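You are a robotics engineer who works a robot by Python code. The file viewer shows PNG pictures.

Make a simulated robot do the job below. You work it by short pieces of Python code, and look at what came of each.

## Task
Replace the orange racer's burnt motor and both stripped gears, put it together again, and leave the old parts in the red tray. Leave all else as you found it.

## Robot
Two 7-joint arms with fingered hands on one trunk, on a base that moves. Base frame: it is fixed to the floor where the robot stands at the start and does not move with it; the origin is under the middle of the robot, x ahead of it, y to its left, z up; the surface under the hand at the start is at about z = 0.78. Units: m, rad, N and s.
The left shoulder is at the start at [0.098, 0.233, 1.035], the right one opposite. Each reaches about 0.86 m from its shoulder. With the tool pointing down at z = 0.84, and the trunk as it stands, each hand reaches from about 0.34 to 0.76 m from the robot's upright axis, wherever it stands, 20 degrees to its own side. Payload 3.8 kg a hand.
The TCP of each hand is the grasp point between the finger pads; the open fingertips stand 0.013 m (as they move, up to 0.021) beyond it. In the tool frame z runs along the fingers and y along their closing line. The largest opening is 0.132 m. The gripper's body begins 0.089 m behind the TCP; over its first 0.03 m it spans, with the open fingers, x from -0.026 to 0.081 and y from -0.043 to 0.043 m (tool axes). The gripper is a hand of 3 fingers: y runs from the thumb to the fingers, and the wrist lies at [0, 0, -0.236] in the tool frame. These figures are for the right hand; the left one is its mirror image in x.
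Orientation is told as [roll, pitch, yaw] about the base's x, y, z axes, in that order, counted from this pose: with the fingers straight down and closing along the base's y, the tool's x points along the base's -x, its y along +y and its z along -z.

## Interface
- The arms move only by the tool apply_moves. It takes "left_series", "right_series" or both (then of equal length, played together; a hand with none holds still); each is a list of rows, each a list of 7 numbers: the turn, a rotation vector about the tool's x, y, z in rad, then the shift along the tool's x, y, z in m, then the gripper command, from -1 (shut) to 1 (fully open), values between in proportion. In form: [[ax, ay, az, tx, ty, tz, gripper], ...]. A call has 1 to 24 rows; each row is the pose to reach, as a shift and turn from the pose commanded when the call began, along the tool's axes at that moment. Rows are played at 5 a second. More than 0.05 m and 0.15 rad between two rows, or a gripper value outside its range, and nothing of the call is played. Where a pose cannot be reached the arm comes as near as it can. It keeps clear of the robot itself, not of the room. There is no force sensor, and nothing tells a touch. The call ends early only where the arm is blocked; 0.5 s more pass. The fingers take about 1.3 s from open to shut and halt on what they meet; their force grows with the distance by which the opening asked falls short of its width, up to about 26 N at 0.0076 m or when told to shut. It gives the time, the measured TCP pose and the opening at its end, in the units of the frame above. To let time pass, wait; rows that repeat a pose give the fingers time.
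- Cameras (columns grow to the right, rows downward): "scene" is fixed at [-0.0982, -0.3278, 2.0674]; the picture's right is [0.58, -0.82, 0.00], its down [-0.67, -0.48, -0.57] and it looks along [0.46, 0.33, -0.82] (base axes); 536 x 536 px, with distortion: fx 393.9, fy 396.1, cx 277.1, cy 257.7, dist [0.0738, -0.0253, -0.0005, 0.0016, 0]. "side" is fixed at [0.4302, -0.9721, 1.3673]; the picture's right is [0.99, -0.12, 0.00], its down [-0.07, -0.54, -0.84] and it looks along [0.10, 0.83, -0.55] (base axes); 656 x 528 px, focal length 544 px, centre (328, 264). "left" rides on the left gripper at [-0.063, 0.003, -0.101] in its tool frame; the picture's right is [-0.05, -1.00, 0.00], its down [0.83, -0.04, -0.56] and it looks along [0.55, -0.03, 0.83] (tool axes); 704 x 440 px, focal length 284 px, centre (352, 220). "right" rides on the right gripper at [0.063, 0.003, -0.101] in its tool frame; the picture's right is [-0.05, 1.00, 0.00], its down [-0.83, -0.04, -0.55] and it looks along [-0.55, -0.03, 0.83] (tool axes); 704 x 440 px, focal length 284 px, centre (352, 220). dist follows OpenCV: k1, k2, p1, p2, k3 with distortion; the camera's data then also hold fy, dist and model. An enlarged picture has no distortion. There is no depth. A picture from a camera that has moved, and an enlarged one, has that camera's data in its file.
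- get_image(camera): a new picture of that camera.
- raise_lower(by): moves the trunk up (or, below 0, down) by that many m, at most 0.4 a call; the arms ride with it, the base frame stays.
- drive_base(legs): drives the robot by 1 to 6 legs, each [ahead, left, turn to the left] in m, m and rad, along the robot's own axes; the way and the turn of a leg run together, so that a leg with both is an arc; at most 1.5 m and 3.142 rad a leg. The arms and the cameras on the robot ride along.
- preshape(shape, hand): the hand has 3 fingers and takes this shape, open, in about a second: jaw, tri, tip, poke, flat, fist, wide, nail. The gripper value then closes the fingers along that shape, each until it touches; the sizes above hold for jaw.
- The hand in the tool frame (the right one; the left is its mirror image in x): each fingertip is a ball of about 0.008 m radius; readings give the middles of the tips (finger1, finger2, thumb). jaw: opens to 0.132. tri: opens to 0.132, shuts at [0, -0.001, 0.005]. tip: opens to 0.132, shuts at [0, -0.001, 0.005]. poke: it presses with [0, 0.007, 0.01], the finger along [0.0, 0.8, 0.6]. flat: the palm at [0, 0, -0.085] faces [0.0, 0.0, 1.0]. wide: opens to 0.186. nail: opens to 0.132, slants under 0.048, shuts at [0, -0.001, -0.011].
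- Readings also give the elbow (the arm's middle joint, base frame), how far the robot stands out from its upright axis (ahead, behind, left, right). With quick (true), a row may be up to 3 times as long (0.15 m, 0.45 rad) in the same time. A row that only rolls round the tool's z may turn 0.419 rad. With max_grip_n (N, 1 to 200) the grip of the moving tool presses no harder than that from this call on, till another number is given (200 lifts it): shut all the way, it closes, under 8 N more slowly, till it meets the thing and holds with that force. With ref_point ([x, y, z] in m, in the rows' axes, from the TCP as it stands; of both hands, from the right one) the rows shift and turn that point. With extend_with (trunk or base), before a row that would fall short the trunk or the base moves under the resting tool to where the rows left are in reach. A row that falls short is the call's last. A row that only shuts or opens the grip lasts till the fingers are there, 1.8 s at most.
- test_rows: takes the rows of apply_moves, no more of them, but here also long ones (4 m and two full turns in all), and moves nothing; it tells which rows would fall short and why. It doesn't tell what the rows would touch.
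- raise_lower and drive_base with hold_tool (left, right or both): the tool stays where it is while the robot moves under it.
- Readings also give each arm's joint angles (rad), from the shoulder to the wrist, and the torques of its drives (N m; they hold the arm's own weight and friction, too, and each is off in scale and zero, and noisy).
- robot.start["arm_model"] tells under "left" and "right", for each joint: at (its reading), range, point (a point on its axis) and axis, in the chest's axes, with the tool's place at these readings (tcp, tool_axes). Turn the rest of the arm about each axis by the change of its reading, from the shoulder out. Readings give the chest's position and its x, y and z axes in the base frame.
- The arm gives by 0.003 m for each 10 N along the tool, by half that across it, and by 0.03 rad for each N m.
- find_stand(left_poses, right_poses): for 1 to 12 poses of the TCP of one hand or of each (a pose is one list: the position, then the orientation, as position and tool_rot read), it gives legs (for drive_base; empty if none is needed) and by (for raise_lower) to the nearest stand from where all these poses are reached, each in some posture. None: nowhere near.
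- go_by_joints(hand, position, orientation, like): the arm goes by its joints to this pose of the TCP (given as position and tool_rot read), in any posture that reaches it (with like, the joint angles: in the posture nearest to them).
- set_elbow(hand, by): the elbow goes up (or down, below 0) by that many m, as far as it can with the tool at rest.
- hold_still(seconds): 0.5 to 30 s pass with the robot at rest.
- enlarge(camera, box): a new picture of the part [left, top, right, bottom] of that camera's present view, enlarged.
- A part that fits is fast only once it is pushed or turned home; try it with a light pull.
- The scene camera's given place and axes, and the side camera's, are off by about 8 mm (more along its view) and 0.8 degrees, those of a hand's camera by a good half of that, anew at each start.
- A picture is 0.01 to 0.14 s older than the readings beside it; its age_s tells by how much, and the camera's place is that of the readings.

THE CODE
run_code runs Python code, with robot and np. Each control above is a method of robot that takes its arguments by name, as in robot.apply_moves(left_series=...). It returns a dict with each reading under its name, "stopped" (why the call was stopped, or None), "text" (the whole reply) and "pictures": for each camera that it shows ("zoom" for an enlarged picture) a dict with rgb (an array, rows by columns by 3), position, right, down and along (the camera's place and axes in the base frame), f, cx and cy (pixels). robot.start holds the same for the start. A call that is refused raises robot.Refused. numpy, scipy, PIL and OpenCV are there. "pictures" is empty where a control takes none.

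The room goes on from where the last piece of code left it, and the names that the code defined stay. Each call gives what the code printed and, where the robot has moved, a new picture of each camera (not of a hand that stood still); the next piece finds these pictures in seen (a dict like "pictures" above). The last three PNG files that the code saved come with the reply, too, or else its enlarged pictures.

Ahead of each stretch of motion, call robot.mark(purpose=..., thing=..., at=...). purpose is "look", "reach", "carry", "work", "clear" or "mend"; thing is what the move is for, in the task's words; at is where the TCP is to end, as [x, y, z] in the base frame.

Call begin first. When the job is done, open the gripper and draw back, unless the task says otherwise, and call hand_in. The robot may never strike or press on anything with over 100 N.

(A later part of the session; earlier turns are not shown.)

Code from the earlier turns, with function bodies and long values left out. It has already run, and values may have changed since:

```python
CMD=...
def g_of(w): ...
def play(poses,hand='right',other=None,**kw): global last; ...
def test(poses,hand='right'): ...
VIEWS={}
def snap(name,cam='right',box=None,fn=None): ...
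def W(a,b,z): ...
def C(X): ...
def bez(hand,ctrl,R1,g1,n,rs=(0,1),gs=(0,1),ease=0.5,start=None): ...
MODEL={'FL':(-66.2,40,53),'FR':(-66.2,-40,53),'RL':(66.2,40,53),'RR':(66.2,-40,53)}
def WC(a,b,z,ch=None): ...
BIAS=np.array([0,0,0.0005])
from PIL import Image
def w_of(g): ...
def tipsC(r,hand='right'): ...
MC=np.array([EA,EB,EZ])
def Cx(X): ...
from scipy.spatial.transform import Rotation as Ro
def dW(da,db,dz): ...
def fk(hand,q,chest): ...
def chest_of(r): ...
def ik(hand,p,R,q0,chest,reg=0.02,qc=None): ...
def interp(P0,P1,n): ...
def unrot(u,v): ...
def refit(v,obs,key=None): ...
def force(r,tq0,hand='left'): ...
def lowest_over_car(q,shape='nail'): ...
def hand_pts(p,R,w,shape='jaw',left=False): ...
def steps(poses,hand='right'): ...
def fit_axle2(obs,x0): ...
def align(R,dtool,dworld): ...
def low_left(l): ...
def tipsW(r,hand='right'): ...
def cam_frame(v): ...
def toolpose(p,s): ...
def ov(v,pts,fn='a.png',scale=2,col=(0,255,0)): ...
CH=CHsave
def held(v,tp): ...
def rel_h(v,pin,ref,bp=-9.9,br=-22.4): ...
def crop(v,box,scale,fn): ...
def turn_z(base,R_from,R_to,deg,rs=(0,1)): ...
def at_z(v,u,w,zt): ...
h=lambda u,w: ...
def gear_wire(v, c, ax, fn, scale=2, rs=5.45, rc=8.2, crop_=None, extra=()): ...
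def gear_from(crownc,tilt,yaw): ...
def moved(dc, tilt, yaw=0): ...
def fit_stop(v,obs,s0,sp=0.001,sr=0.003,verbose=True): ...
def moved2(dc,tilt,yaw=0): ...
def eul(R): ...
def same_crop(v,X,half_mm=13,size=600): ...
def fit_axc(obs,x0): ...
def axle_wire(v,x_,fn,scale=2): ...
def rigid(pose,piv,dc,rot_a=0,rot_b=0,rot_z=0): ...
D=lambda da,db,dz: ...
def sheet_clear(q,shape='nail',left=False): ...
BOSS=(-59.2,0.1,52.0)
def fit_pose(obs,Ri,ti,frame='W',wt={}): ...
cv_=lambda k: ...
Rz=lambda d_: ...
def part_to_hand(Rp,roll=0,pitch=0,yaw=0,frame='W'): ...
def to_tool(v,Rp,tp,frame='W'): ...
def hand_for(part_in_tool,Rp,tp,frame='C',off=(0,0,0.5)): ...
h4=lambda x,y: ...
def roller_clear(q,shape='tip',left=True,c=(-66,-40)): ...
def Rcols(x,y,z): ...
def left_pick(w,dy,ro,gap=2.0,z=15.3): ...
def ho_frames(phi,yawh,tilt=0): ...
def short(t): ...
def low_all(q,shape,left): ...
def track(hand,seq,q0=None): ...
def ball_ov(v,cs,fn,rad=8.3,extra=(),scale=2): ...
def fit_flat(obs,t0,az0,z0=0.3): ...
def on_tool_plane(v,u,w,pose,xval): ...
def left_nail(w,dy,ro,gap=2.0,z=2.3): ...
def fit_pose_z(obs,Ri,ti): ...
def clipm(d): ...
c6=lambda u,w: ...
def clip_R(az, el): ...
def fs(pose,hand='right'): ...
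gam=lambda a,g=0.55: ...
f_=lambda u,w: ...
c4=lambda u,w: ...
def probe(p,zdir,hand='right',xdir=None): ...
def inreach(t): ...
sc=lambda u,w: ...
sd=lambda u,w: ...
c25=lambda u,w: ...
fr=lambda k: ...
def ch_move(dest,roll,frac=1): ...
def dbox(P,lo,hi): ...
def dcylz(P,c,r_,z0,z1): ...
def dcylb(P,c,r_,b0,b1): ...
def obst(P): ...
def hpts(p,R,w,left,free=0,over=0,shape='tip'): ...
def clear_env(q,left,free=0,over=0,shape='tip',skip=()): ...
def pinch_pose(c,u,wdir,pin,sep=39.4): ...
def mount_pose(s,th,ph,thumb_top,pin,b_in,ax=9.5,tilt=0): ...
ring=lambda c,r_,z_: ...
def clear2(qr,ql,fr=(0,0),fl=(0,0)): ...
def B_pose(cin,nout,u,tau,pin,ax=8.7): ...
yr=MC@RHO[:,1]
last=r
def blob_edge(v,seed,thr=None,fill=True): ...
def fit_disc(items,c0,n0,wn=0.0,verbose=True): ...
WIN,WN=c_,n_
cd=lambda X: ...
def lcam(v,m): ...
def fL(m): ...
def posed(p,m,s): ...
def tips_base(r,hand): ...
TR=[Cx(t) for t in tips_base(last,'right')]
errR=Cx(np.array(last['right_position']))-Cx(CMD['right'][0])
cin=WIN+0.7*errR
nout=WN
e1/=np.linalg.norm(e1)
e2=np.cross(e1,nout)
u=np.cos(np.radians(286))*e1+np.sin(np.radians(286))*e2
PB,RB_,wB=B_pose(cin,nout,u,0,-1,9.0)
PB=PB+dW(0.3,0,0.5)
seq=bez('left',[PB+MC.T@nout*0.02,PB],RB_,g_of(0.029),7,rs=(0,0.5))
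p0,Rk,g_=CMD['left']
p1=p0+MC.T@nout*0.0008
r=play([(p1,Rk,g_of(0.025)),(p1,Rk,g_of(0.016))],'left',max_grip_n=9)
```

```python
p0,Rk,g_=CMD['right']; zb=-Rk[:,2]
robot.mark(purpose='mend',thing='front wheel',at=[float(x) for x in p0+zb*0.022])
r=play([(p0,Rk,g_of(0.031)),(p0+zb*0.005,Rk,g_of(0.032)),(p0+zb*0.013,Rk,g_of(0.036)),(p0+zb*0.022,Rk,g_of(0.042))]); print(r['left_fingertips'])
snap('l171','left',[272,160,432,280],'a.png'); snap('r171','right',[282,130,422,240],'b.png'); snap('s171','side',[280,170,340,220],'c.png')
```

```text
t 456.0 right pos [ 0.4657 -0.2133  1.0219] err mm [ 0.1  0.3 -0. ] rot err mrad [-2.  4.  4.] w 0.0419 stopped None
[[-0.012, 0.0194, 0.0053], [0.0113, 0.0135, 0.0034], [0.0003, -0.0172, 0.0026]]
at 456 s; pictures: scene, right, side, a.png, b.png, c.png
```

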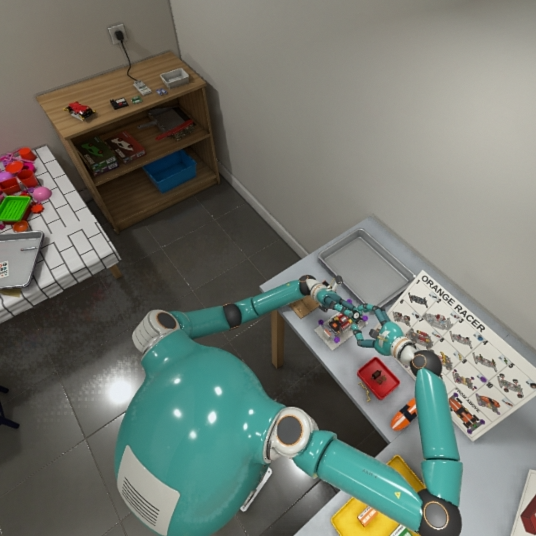

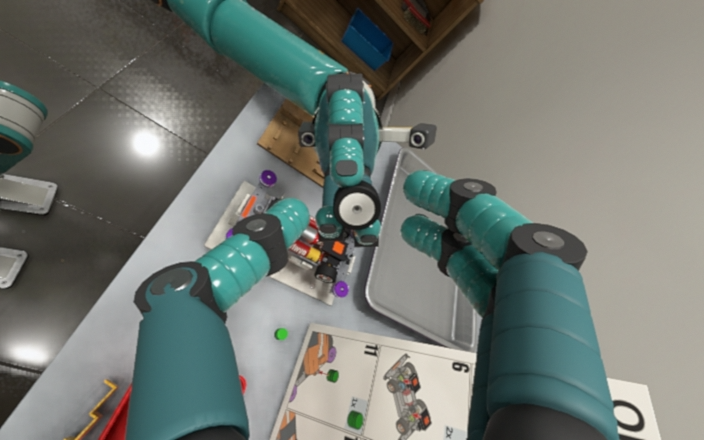

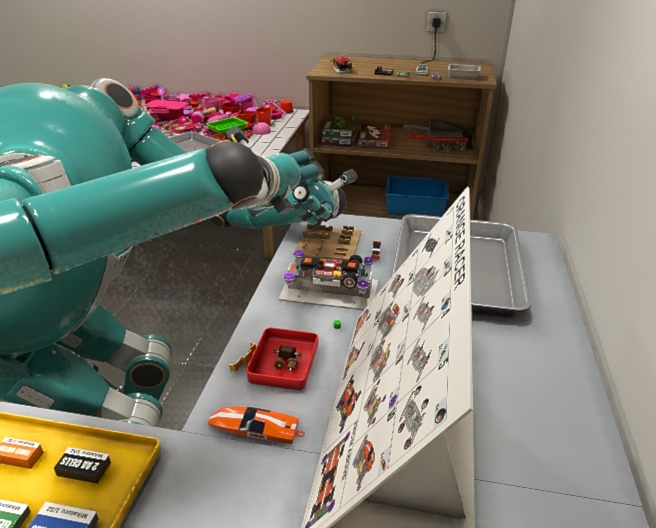

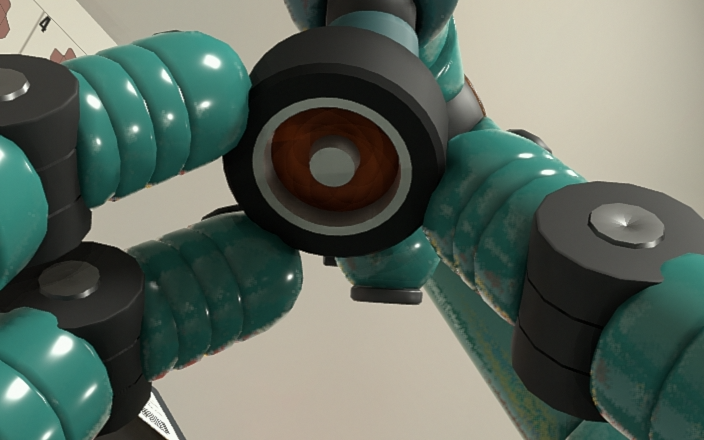

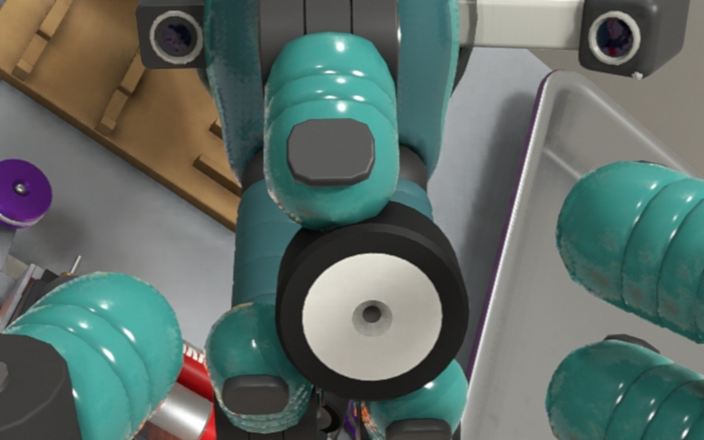

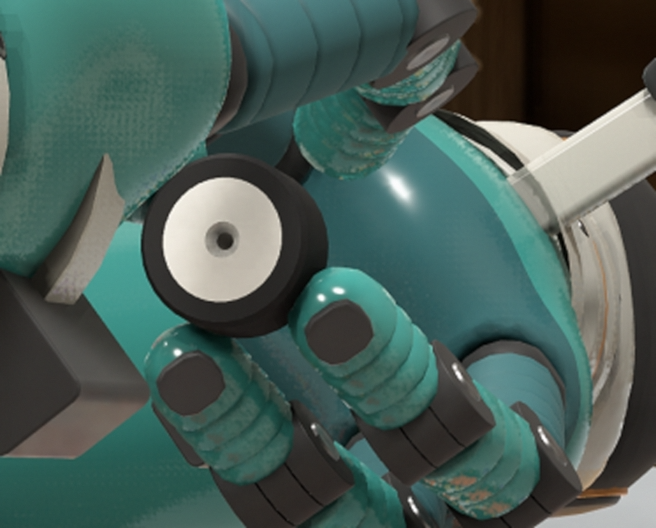

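```python
er=blob_edge('r171',(330,315)); es=blob_edge('s171',(190,240),thr=110); 
c_,n_=fit_disc([('r171',er,9.2,0)],WIN,WN)
c_,n_=fit_disc([('r171',er,9.2,0),('s171',es,9.2,0)],WIN,WN)
el=blob_edge('l171',(257,165),thr=70); print(len(el),el.min(0),el.max(0))
c2,n2=fit_disc([('l171',el,9.2,0)],c_+12.2*n_,n_)
print('outer from inner',c_+12.2*n_)
pL,RL3=CMD['left'][0],CMD['left'][1]
print('in left tool: inner',RL3.T@(W(*c_)-pL)*1000,RL3.T@MC.T@n_,' by own camera: outer',RL3.T@(W(*c2)-pL)*1000,RL3.T@MC.T@n2)
print(Cx(np.array(last['left_position']))-Cx(pL))
```

```text
centre [-35.13 -62.43 225.99] axis [ 0.113  0.828 -0.549] rms 0.05
centre [-35.7  -63.22 226.88] axis [ 0.104  0.839 -0.535] rms 0.25
81 [253.      97.3333] [410.3333 234.3333]
centre [-38.24 -59.11 219.48] axis [ 0.099  0.841 -0.532] rms 1.67
outer from inner [-34.4371 -52.9857 220.3568]
in left tool: inner [-5.5425  1.5587 15.2437] [-0.0021  0.1104 -0.9939]  by own camera: outer [-0.4506  3.3506  8.2475] [-0.0009  0.1051 -0.9945]
[ 0.0258  0.5007 -1.1321]
at 456 s; pictures: none, as the robot has not moved
```

```python
WL_T=(RL3.T@(W(*c_)-pL)*1000+np.array([0,0,-0.5]),RL3.T@MC.T@n_)
def wheel_hand(cin,nout,udir,WT):
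    """commanded pose that puts the held wheel's inner face centre at cin, outward axis nout; udir: wanted thumb->finger direction"""
    ct,nt=WT; ut=np.array([-12.2*np.sign(-ct[0]),37,0]); ut=ut-nt*(ut@nt); ut/=np.linalg.norm(ut)
    nout=np.array(nout,float); u=np.array(udir,float); u=u-nout*(u@nout); u/=np.linalg.norm(u)
    R=MC.T@np.c_[u,np.cross(nout,u),nout]@np.c_[ut,np.cross(nt,ut),nt].T
    return W(*cin)-R@ct/1000,R
pit=np.radians(30)
PCH,RCHH,wch=pinch_pose(Cx(WC(2,0,47.6)),(0,1,0),(np.sin(pit),0,np.cos(pit)),-1,66); PCH=PCH-BIAS
print(np.round(C(PCH),1),eul(RCHH),wch, clear_env((PCH,RCHH,g_of(0.058)),False),sheet_clear((PCH,RCHH,g_of(0.058)),'tip'))
UPCH=rigid((PCH,RCHH,g_of(0.048)),(2,0,47.6),(0,0,45),rot_a=8); print(sheet_clear(UPCH,'tip'))
Rup=Ro.from_euler('x',8,degrees=True).as_matrix(); upc=lambda X:Cx(WC(2,0,47.6))+[0,0,45]+Rup@(np.array(X,float)-[2,0,47.6])
th=np.radians(62); ud=Rup@np.array([np.cos(th),0,-np.sin(th)])
for b_in in (26,33,68):
    pB,RBm=wheel_hand(upc((-42.1,b_in,49.5)),Rup[:,1],ud,WL_T); qB=(pB,RBm,g_of(0.021)); qo=(pB,RBm,g_of(0.031))
    print(b_in,np.round(C(pB),1),clear2(UPCH,qB,(1,6),(1,6)),clear2(UPCH,qo,(1,6)),clear2((PCH,RCHH,g_of(0.058)),qB,(0,0),(1,6)),clear_env(qo,True,skip=('roller','bay','batt','cover','bumper','rwheel','post') if b_in<60 else ()))
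    Pn,rn=hpts(pB,RBm,21,True,1,6); Pc=(Pn-upc((0,0,0)))@Rup+[CH[0],CH[1],0]; o=obst(Pc); print('   vs lifted chassis',{k:round(float((o[k]-rn).min()),1) for k in ('roller','bay','batt','cover','bumper','rwheel')})
PB0,RBm=wheel_hand(upc((-42.1,68,49.5)),Rup[:,1],ud,WL_T)
pr=CMD['right'][0]; pl=CMD['left'][0]
seqR=bez('right',[pr+dW(10,-5,-20),PCH+dW(5,-10,95),PCH+dW(0,0,40),PCH],RCHH,g_of(0.058),22,rs=(0.05,0.75),gs=(0,0.5))
seqL=bez('left',[pl+dW(0,70,-10),PB0+dW(0,30,40),PB0],RBm,None,16,rs=(0.1,0.9),ease=0.5); seqL+=[seqL[-1]]*6
for a_,b_ in zip(seqR,seqL): print(np.round(C(a_[0])),np.round(C(b_[0])),clear2(a_,b_)[0],clear_env(a_,False)[0],clear_env(b_,True)[0],sheet_clear(a_,'tip'))
print(steps(seqR),steps(seqL,'left')); print(track('right',seqR),track('left',seqL)); test(seqR); test(seqL,'left')
```

```text
[-1.1 -0.  54. ] [10.5 30.   0.1] 47.86262406039398 [('deck', -1.9), ('batt', 0.3), ('bay', 8.0)] 64.1
70.9
26 [-48.2  40.1 102.3] (15.2, 0, 15) (18.9, 0, 15) (3.2, 4, 17) [('xbar', 25.0), ('deck', 29.0), ('wall', 35.8)]
   vs lifted chassis {'roller': -0.9, 'bay': 9.4, 'batt': 5.2, 'cover': 14.4, 'bumper': -4.3, 'rwheel': 54.9}
33 [-48.2  47.  103.3] (19.1, 0, 15) (22.5, 0, 15) (5.5, 4, 16) [('xbar', 28.1), ('deck', 32.4), ('rack', 37.8)]
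   vs lifted chassis {'roller': -0.9, 'bay': 16.2, 'batt': 11.5, 'cover': 21.2, 'bumper': -4.3, 'rwheel': 55.6}
68 [-48.2  81.7 108.1] (40.6, 5, 30) (40.3, 5, 30) (26.0, 6, 15) [('roller', 36.6), ('rack', 42.7), ('bumper', 46.4)]
   vs lifted chassis {'roller': 22.6, 'bay': 49.0, 'batt': 45.7, 'cover': 55.8, 'bumper': 27.1, 'rwheel': 67.7}
[-41. -79. 237.] [-40. -44. 216.] 21.6 ('roller', 159.0) ('rack', 49.3) 175.8
[-38. -78. 231.] [-41. -35. 215.] 23.3 ('roller', 153.2) ('rack', 52.0) 170.7
[-35. -74. 225.] [-41. -24. 212.] 25.8 ('roller', 146.8) ('rack', 61.0) 164.9
[-32. -70. 218.] [-41. -12. 208.] 29.4 ('roller', 139.9) ('rack', 69.6) 159.2
[-28. -66. 210.] [-42.   0. 204.] 31.5 ('roller', 132.5) ('cover', 72.4) 153.1
[-25. -60. 202.] [-42.  13. 198.] 34.7 ('roller', 124.8) ('cover', 74.3) 146.7
[-22. -54. 193.] [-43.  26. 191.] 38.6 ('roller', 116.8) ('roller', 76.2) 141.4
[-19. -49. 184.] [-44.  39. 184.] 42.9 ('roller', 108.8) ('roller', 75.4) 130.4
[-16. -42. 174.] [-44.  52. 175.] 47.3 ('roller', 100.8) ('roller', 76.4) 119.8
[-13. -36. 165.] [-45.  63. 166.] 51.3 ('cover', 91.9) ('roller', 75.9) 109.6
[-10. -30. 154.] [-46.  73. 156.] 54.5 ('batt', 82.2) ('roller', 73.2) 99.9
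[ -8. -25. 144.] [-47.  81. 145.] 56.6 ('batt', 72.3) ('roller', 69.0) 90.9
[ -6. -20. 133.] [-47.  86. 134.] 55.3 ('cover', 62.2) ('roller', 63.0) 82.3
[ -4. -15. 123.] [-48.  88. 123.] 50.7 ('cover', 50.7) ('roller', 55.2) 75.7
[ -3. -11. 112.] [-48.  85. 114.] 44.0 ('cover', 39.9) ('roller', 47.2) 74.8
[ -2.  -7. 102.] [-48.  82. 108.] 37.0 ('cover', 30.3) ('roller', 40.2) 79.3
[-1. -4. 92.] [-48.  82. 108.] 33.7 ('batt', 23.0) ('roller', 40.2) 81.2
[-1. -2. 83.] [-48.  82. 108.] 29.5 ('batt', 14.7) ('roller', 40.2) 76.9
[-1. -1. 74.] [-48.  82. 108.] 26.7 ('batt', 8.0) ('roller', 40.2) 73.1
[-1. -0. 66.] [-48.  82. 108.] 25.8 ('batt', 3.6) ('roller', 40.2) 69.6
[-1. -0. 60.] [-48.  82. 108.] 25.6 ('deck', 0.5) ('roller', 40.2) 66.7
[-1. -0. 54.] [-48.  82. 108.] 26.0 ('deck', -1.9) ('roller', 40.2) 64.1
(np.float64(0.01211095433698339), np.float64(0.08964385455402912)) (np.float64(0.015094457210706682), np.float64(0.07027451935514782))
(array([ 2.2165,  0.9368, -1.7448,  1.1932,  2.3317, -1.657 , -0.8119]), 0.17, 0.0, array([ -70., -226.,  314.]), array([117.,  -0., 259.])) (array([ 1.4095,  0.7158, -0.5993,  1.5155, -0.9795,  1.1591, -1.2839]), 0.53, 0.0, array([-317.,  431.,   93.]), array([-53., 311., 166.]))
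every row is in reach
right fingertips at the last pose, as now bent (base frame): [[0.521, -0.12, 0.839], [0.541, -0.122, 0.826], [0.523, -0.179, 0.828]]
every row is in reach
left fingertips at the last pose, as now bent (base frame): [[0.524, -0.064, 0.871], [0.501, -0.055, 0.873], [0.505, -0.065, 0.904]]
at 456 s; pictures: scene, side
```

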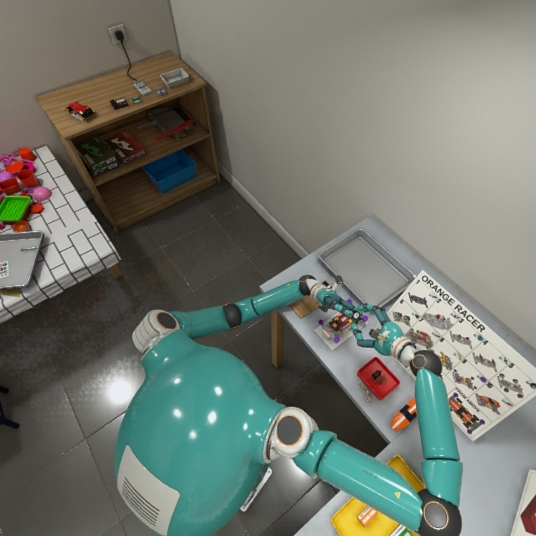

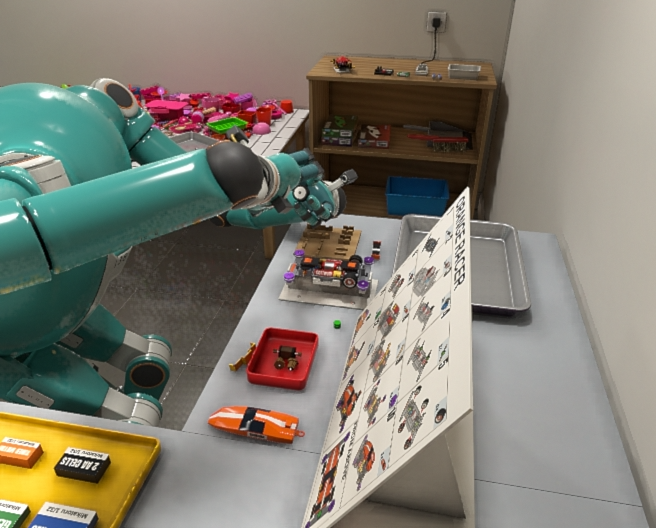

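```python
def clear_chassis(q,left,free,over,Rc,tc):
    Pn,rn=hpts(q[0],q[1],w_of(q[2]),left,free,over); rn[30]=8.7
    Pc=(Pn-tc)@Rc; A=Pc.copy(); A[:,1]=np.abs(A[:,1]); o=obst(Pc+[CH[0],CH[1],0]); o['nut']=dcylz(A,(-66.2,40),4.8,37.5,44); o['bumper']=np.minimum(dbox(A,(-72,0,40),(-60,32,44)),dbox(A,(-70,30,40),(-62,44,44)))
    return sorted({k:round(float((o[k]-rn).min()),1) for k in ('roller','nut','bay','batt','cover','bumper','rwheel')}.items(),key=lambda kv:kv[1])[:2]
for thd in list(range(30,70,4))+[-40,-60,-90,220,240,270]:
    th=np.radians(thd); ud=Rup@np.array([np.cos(th),0,-np.sin(th)])
    pB,RBm=wheel_hand(upc((-42.1,26,49.5)),Rup[:,1],ud,WL_T); qB=(pB,RBm,g_of(0.021)); qo=(pB,RBm,g_of(0.030))
    print(thd,clear_chassis(qB,True,1,6,Rup,upc((0,0,0))),clear_chassis(qo,True,0,0,Rup,upc((0,0,0))),clear2(UPCH,qB,(1,6),(1,6))[0],clear2(UPCH,qo,(1,6))[0])
```

```text
30 [('roller', -0.2), ('batt', 3.3)] [('roller', 3.1), ('batt', 3.8)] 7.5 9.3
34 [('roller', 1.0), ('batt', 3.3)] [('batt', 4.0), ('roller', 4.6)] 8.4 10.5
38 [('roller', 2.2), ('batt', 3.3)] [('batt', 4.3), ('roller', 5.9)] 9.4 11.7
42 [('nut', 2.5), ('batt', 3.3)] [('batt', 4.7), ('roller', 7.2)] 10.3 12.8
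46 [('nut', 1.1), ('bumper', 2.5)] [('batt', 5.1), ('roller', 8.4)] 11.3 14.0
50 [('nut', -0.2), ('bumper', 1.3)] [('batt', 5.6), ('nut', 8.9)] 12.3 15.1
54 [('nut', -1.6), ('bumper', -0.1)] [('batt', 6.2), ('nut', 7.3)] 13.3 16.3
58 [('nut', -2.8), ('bumper', -1.5)] [('nut', 5.8), ('batt', 6.9)] 14.2 17.4
62 [('nut', -3.9), ('bumper', -2.9)] [('nut', 4.2), ('bumper', 6.6)] 15.2 18.5
66 [('nut', -4.8), ('bumper', -4.2)] [('nut', 2.6), ('bumper', 5.1)] 16.1 19.6
-40 [('nut', -6.3), ('bumper', -5.0)] [('nut', -5.0), ('bumper', -3.6)] 1.9 -1.5
-60 [('nut', 1.1), ('bumper', 1.8)] [('nut', 2.4), ('bumper', 3.2)] 5.5 1.6
-90 [('batt', 2.6), ('bay', 9.5)] [('batt', 6.3), ('bay', 12.2)] -0.4 -5.8
220 [('roller', -1.5), ('batt', 0.3)] [('roller', 2.2), ('batt', 2.7)] 2.6 9.1
240 [('roller', 3.6), ('batt', 4.3)] [('roller', 7.4), ('batt', 7.5)] -1.3 0.6
270 [('batt', 2.6), ('bay', 9.5)] [('batt', 6.3), ('bay', 12.2)] -0.4 -5.8
at 456 s; pictures: none, as the robot has not moved
```

```python
th=np.radians(40); ud=Rup@np.array([np.cos(th),0,-np.sin(th)])
PB0,RBm=wheel_hand(upc((-42.1,68,49.5)),Rup[:,1],ud,WL_T)
seqL=bez('left',[pl+dW(0,70,-10),PB0+dW(0,30,40),PB0],RBm,None,16,rs=(0.1,0.9),ease=0.5); seqL+=[seqL[-1]]*6
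seqR=bez('right',[pr+dW(10,-5,-20),PCH+dW(5,-10,95),PCH+dW(0,0,40),PCH+dW(0,0,0.3)],RCHH,g_of(0.060),22,rs=(0.05,0.75),gs=(0,0.5))
print(min(clear2(a_,b_)[0] for a_,b_ in zip(seqR,seqL)),track('left',seqL))
robot.mark(purpose='mend',thing='racer chassis',at=[float(x) for x in PCH])
r=play(seqR,'right',other=seqL); tq0=np.array(r['right_joint torques']); print(tipsC(r),Cx(np.array(r['left_position']))-Cx(CMD['left'][0]))
snap('r172','right',[212,30,532,280],'a.png'); snap('s172','side',[272,225,392,312],'b.png'); snap('l172','left',None,'c.png')
```

```text
21.7 (array([ 1.3463,  0.6782, -0.517 ,  1.5547, -1.065 ,  1.1595, -1.6232]), 0.53, 0.0, array([-326.,  425.,   74.]), array([-63., 312., 160.]))
t 460.9 right pos [ 0.5297 -0.1511  0.8345] err mm [ 0.  -0.7  0.2] rot err mrad [-1. -1.  4.] w 0.0601 stopped None
[array([-19.7,  33.6,  59.6]), array([ 0.9, 37.9, 47.3]), array([  3.5, -39.3,  47.2])] [-0.0606  0.7553  0.6596]
at 461 s; pictures: scene, right, left, side, a.png, b.png, c.png
```

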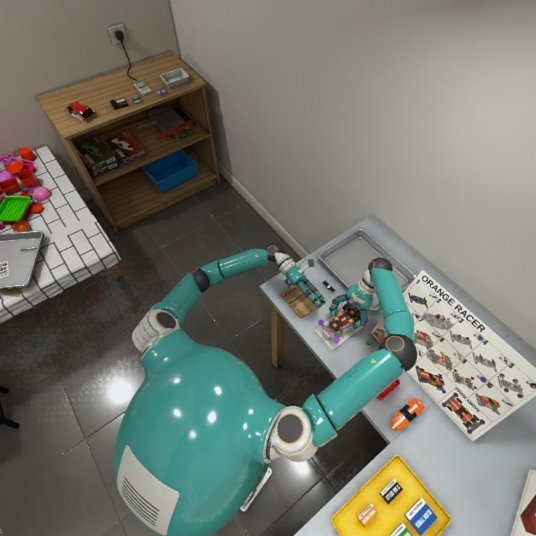

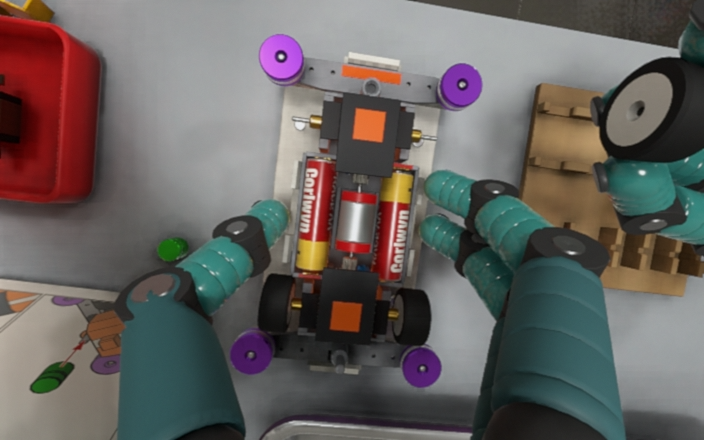

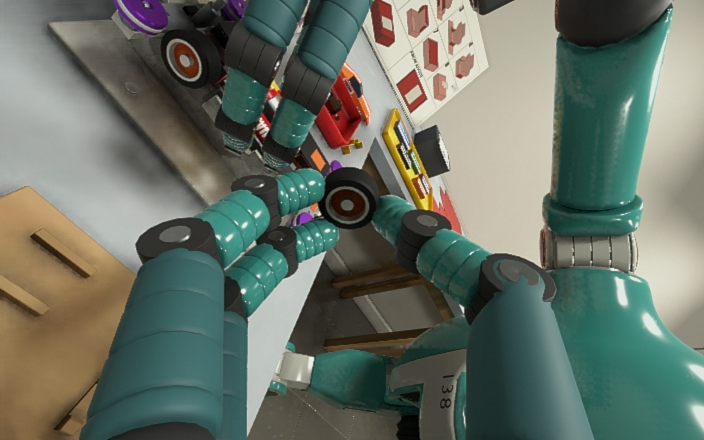

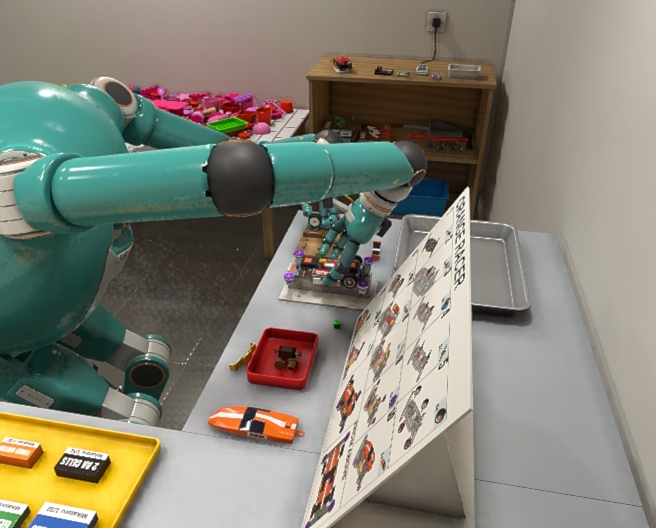

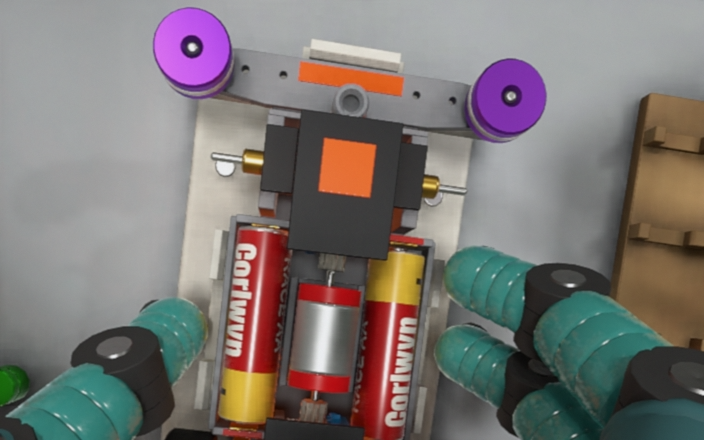

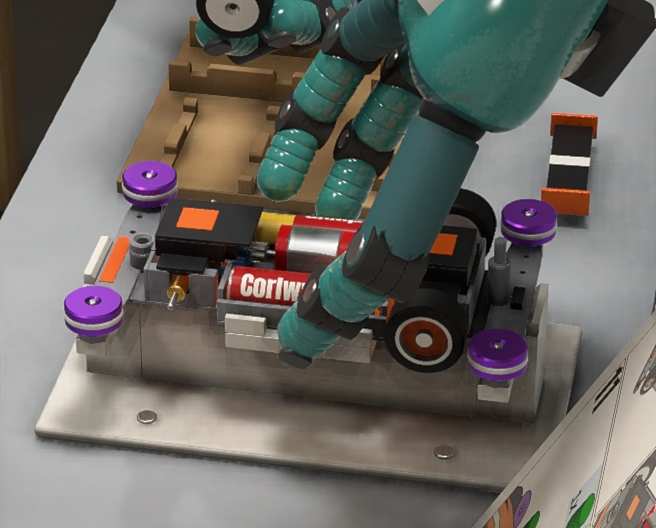

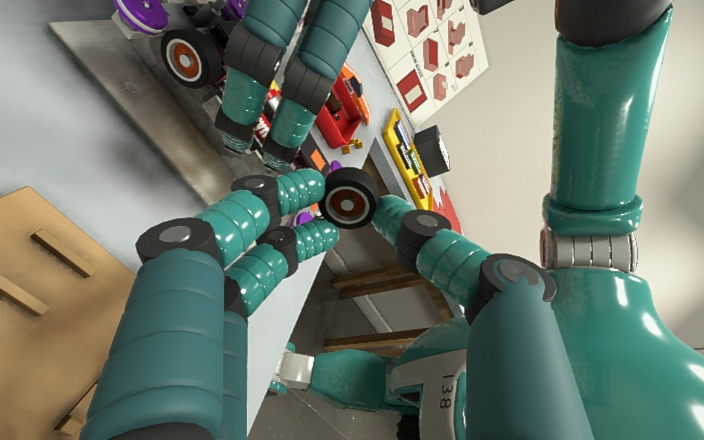

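```python
pit=np.radians(16)
PCH,RCHH,wch=pinch_pose(Cx(WC(3.3,0.5,47.9)),(0,1,0),(np.sin(pit),0,np.cos(pit)),-1,66); PCH=PCH-BIAS
seq=bez('right',[PCH],RCHH,g_of(0.056),3)+[(PCH,RCHH,g_of(0.043))]
r=play(seq,max_grip_n=15); print(tipsC(r),r['right_fingertips'])
snap('r173','right',[212,0,532,250],'a.png'); snap('s173','side',[272,225,392,312],'b.png')
```

```text
t 462.8 right pos [ 0.5291 -0.1498  0.8348] err mm [-0.5  0.   1.4] rot err mrad [ 5.  5. -3.] w 0.0485 stopped None
[array([-20.8,  29.4,  54.3]), array([ 2.7, 32.1, 48. ]), array([  3.1, -33.7,  49.5])] [[0.0125, 0.0324, 0.006], [-0.012, 0.0307, 0.0054], [0.0, -0.034, 0.0035]]
at 463 s; pictures: scene, right, side, a.png, b.png
```

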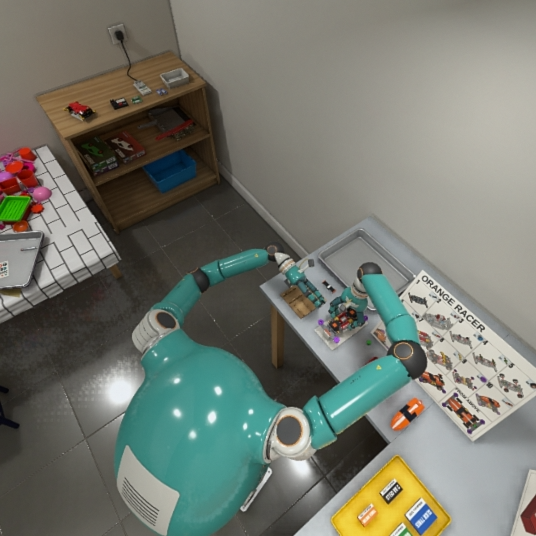

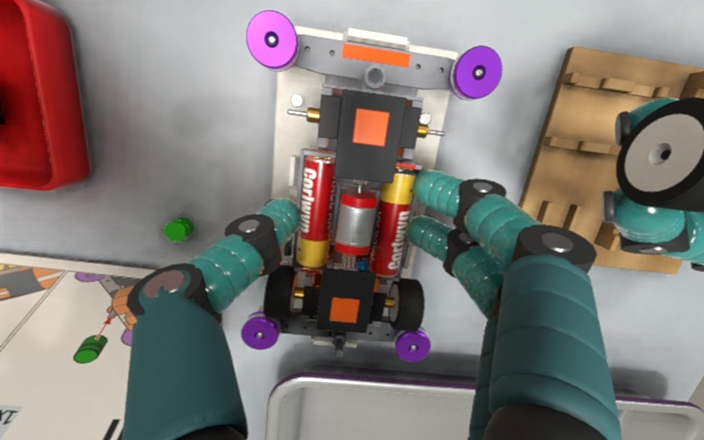

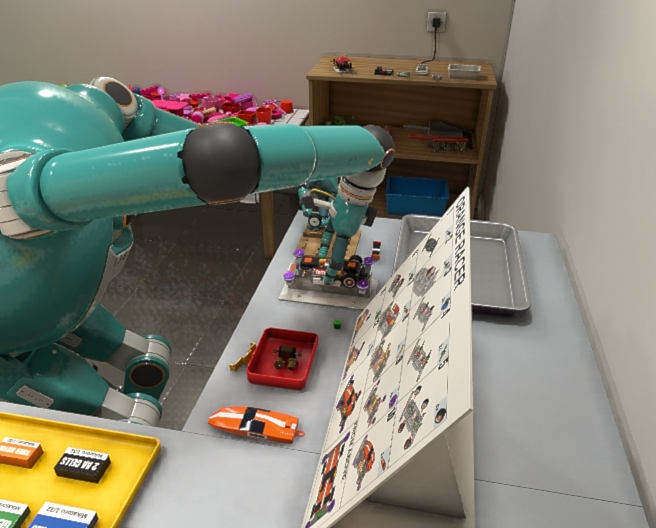

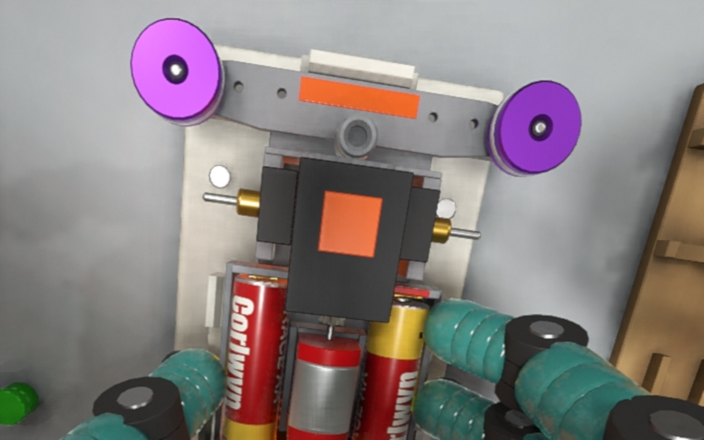

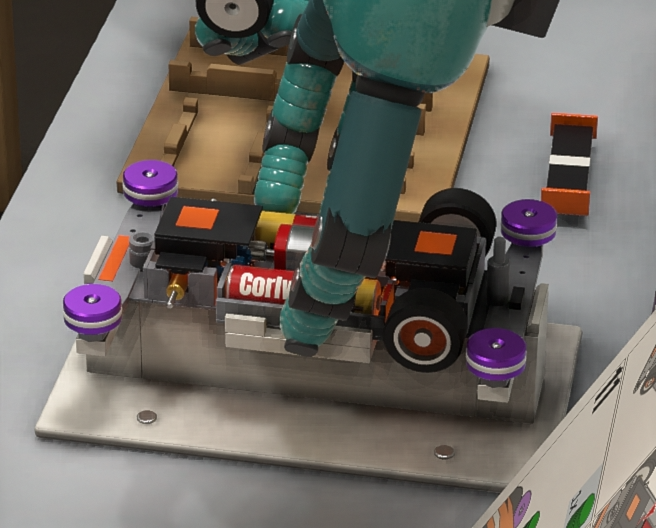

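```python
PCHG=[c.copy() if hasattr(c,'copy') else c for c in CMD['right']]
p0,Rk,g_=CMD['right']
r=play([(p0+dW(0,0,dz),Rk,g_) for dz in (1.5,4.5,8)]); print(r['right_fingertips'])
snap('r174','right',[212,0,532,250],'a.png'); snap('s174','side',[272,225,392,312],'b.png')
```

```text
t 463.9 right pos [ 0.5292 -0.1498  0.8425] err mm [-0.4  0.   1.1] rot err mrad [ 1.  1. -1.] w 0.0468 stopped None
[[0.0119, 0.0299, 0.0047], [-0.0117, 0.0323, 0.0046], [0.0003, -0.033, 0.004]]
at 464 s; pictures: scene, right, side, a.png, b.png
```

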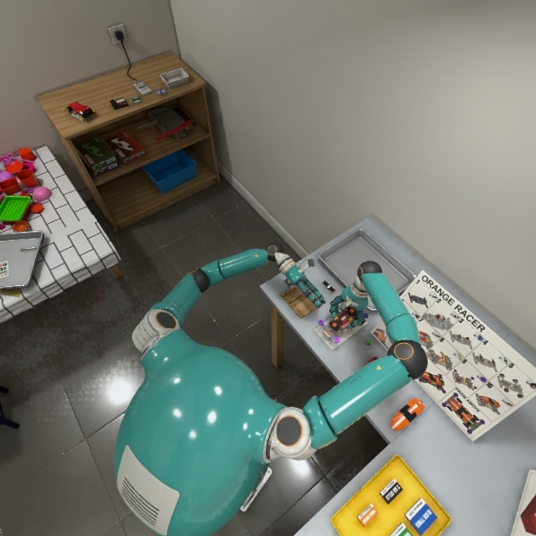

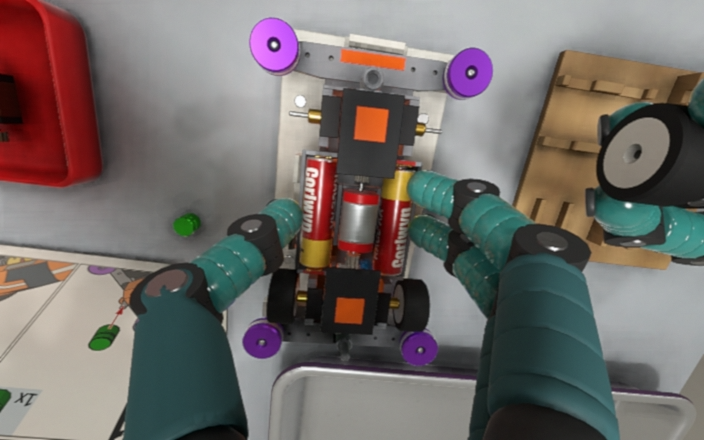

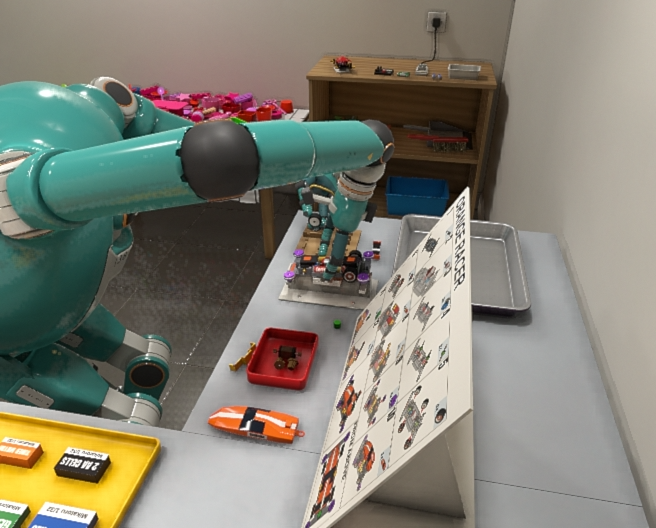

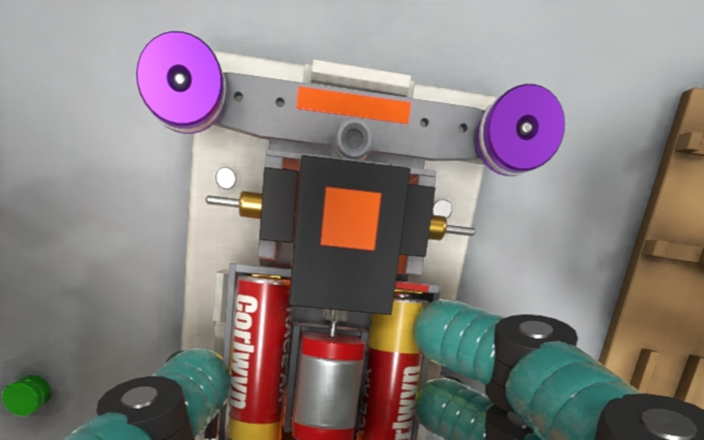

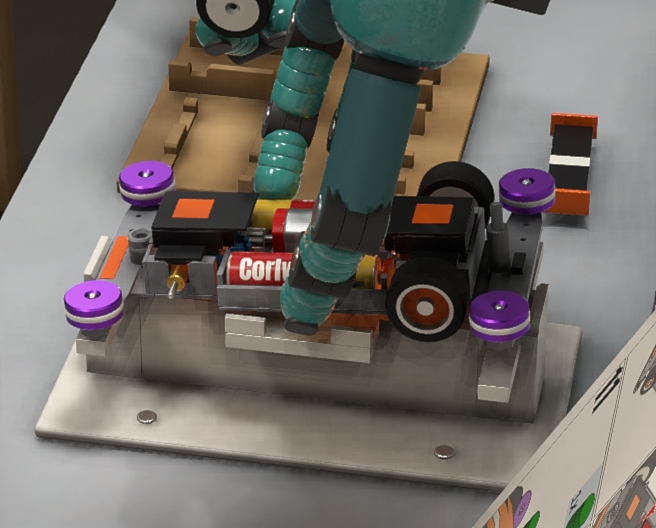

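```python
ob=[('r174',MODEL['FR'],179,78),('r174',MODEL['FL'],527,127),('r174',BOSS,353,138),('r174',(-42.1,-33,49.5),207,199),('r174',(-42.1,33,49.5),475,231),
 ('s174',MODEL['FR'],92,294),('s174',MODEL['FL'],144,174),('s174',MODEL['RR'],498,304),('s174',MODEL['RL'],526,180),('s174',BOSS,138,235)]
R_,T_=fit_pose(ob,np.eye(3),(0,0,6),'W'); print(T_+R_@np.array([-66,40,37.5]),T_+R_@np.array([-66,-40,37.5]),T_+R_@np.array([3.3,0,48]))
p0=CMD['right']
seq=[rigid(p0,(3.3,0,56),(0,0,dz),rot_b=5*f,rot_a=2*f) for dz,f in ((3,0.3),(7,0.7),(12,1))]
r=play(seq); print(r['right_fingertips'])
snap('r175','right',[212,0,532,250],'a.png'); snap('s175','side',[272,225,392,312],'b.png')
```

```text
t [3.89 0.4  7.03] zyx [ 1.3 -5.  -1.6] res [-1. -2.  1. -1.  1. -1. -0. -0. -0.  0.  1.  1.  2.  1.  2.  0.  0. -0.  3.  1.]
[-65.9552  39.8325  37.5207] [-64.2802 -40.1176  39.7948] [ 2.9864  1.7525 55.1191]
t 464.9 right pos [ 0.5294 -0.1496  0.8563] err mm [-0.6  0.5  2.5] rot err mrad [-0. -1.  1.] w 0.0468 stopped None
[[0.0119, 0.0299, 0.0047], [-0.0117, 0.0323, 0.0046], [0.0003, -0.032, 0.0036]]
at 465 s; pictures: scene, right, side, a.png, b.png
```

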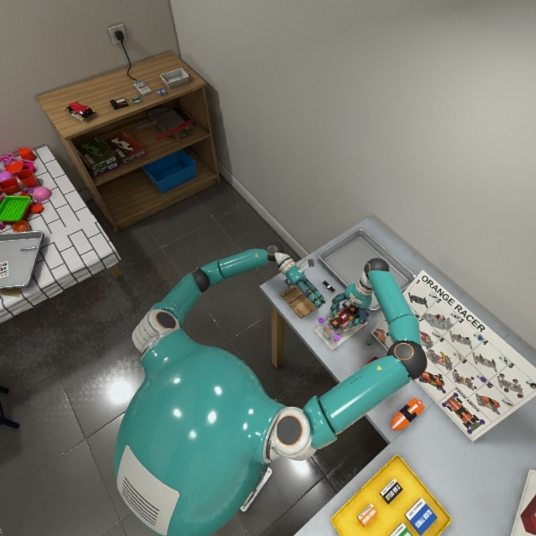

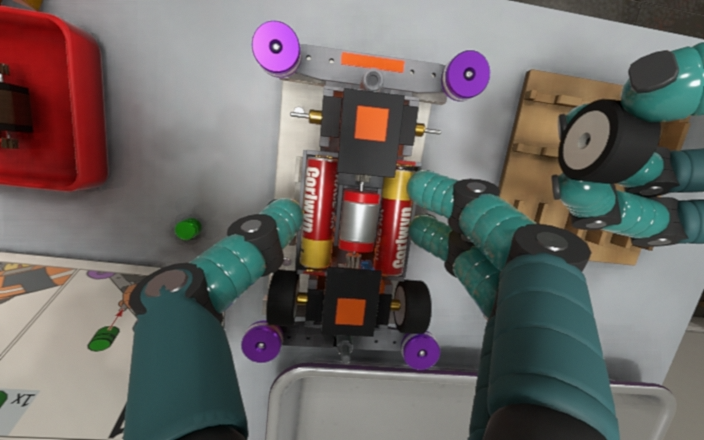

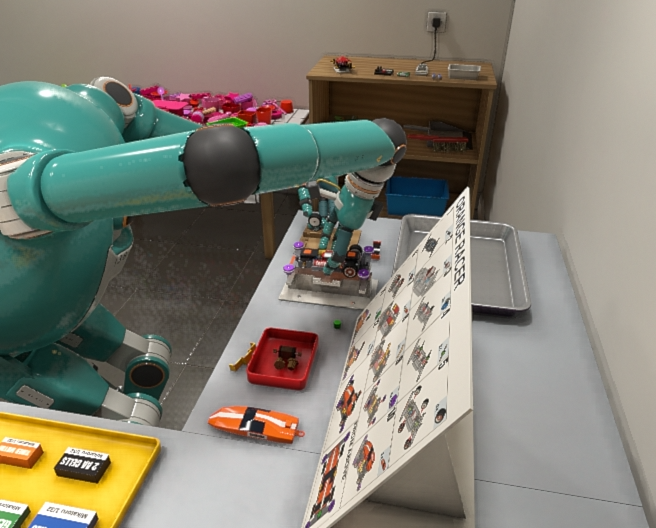

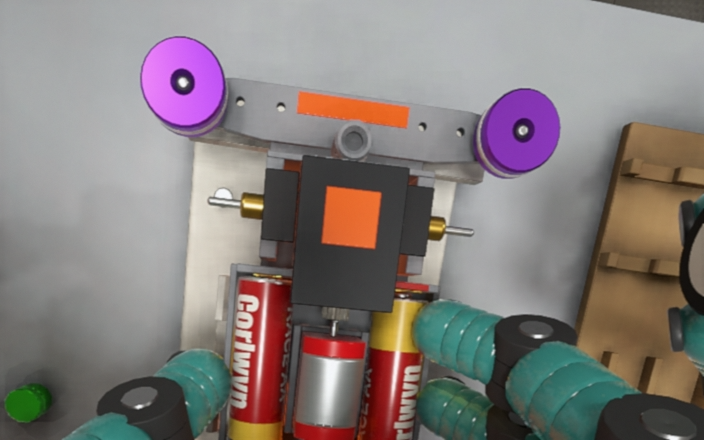

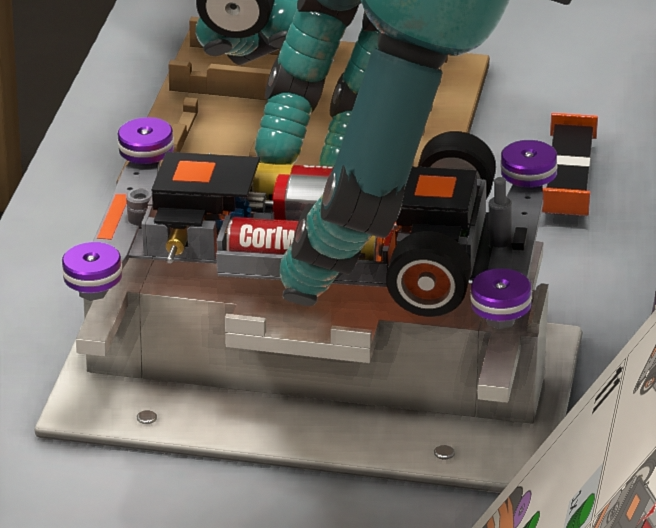

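```python
p0=CMD['right']
seq=[rigid(p0,(3.3,0,68),(0,0,18*f),rot_b=1.5*f,rot_a=8*f) for f in (0.15,0.4,0.65,0.87,1)]
print(clear2(seq[-1],CMD['left']),sheet_clear(seq[-1],'tip'))
r=play(seq); print(r['right_fingertips'])
snap('r176','right',[330,30,650,230]); Image.fromarray(VIEWS['r176']['rgb']).resize((1408,880),Image.LANCZOS).save('a.png')
snap('s176','side',[275,198,385,286]); Image.fromarray(VIEWS['s176']['rgb']).resize((1312,1056),Image.LANCZOS).save('b.png')
snap('r176b','right',[232,0,512,390]); snap('l176','left',[232,100,452,260],'c.png')
```

```text
(36.4, 2, 15) 83.1
t 466.2 right pos [ 0.5296 -0.1503  0.8722] err mm [-0.3  0.6  0.4] rot err mrad [-1. -2.  3.] w 0.0468 stopped None
[[0.0119, 0.0299, 0.0047], [-0.0117, 0.0323, 0.0046], [0.0003, -0.0336, 0.004]]
at 466 s; pictures: scene, right, side, a.png, b.png, c.png
```

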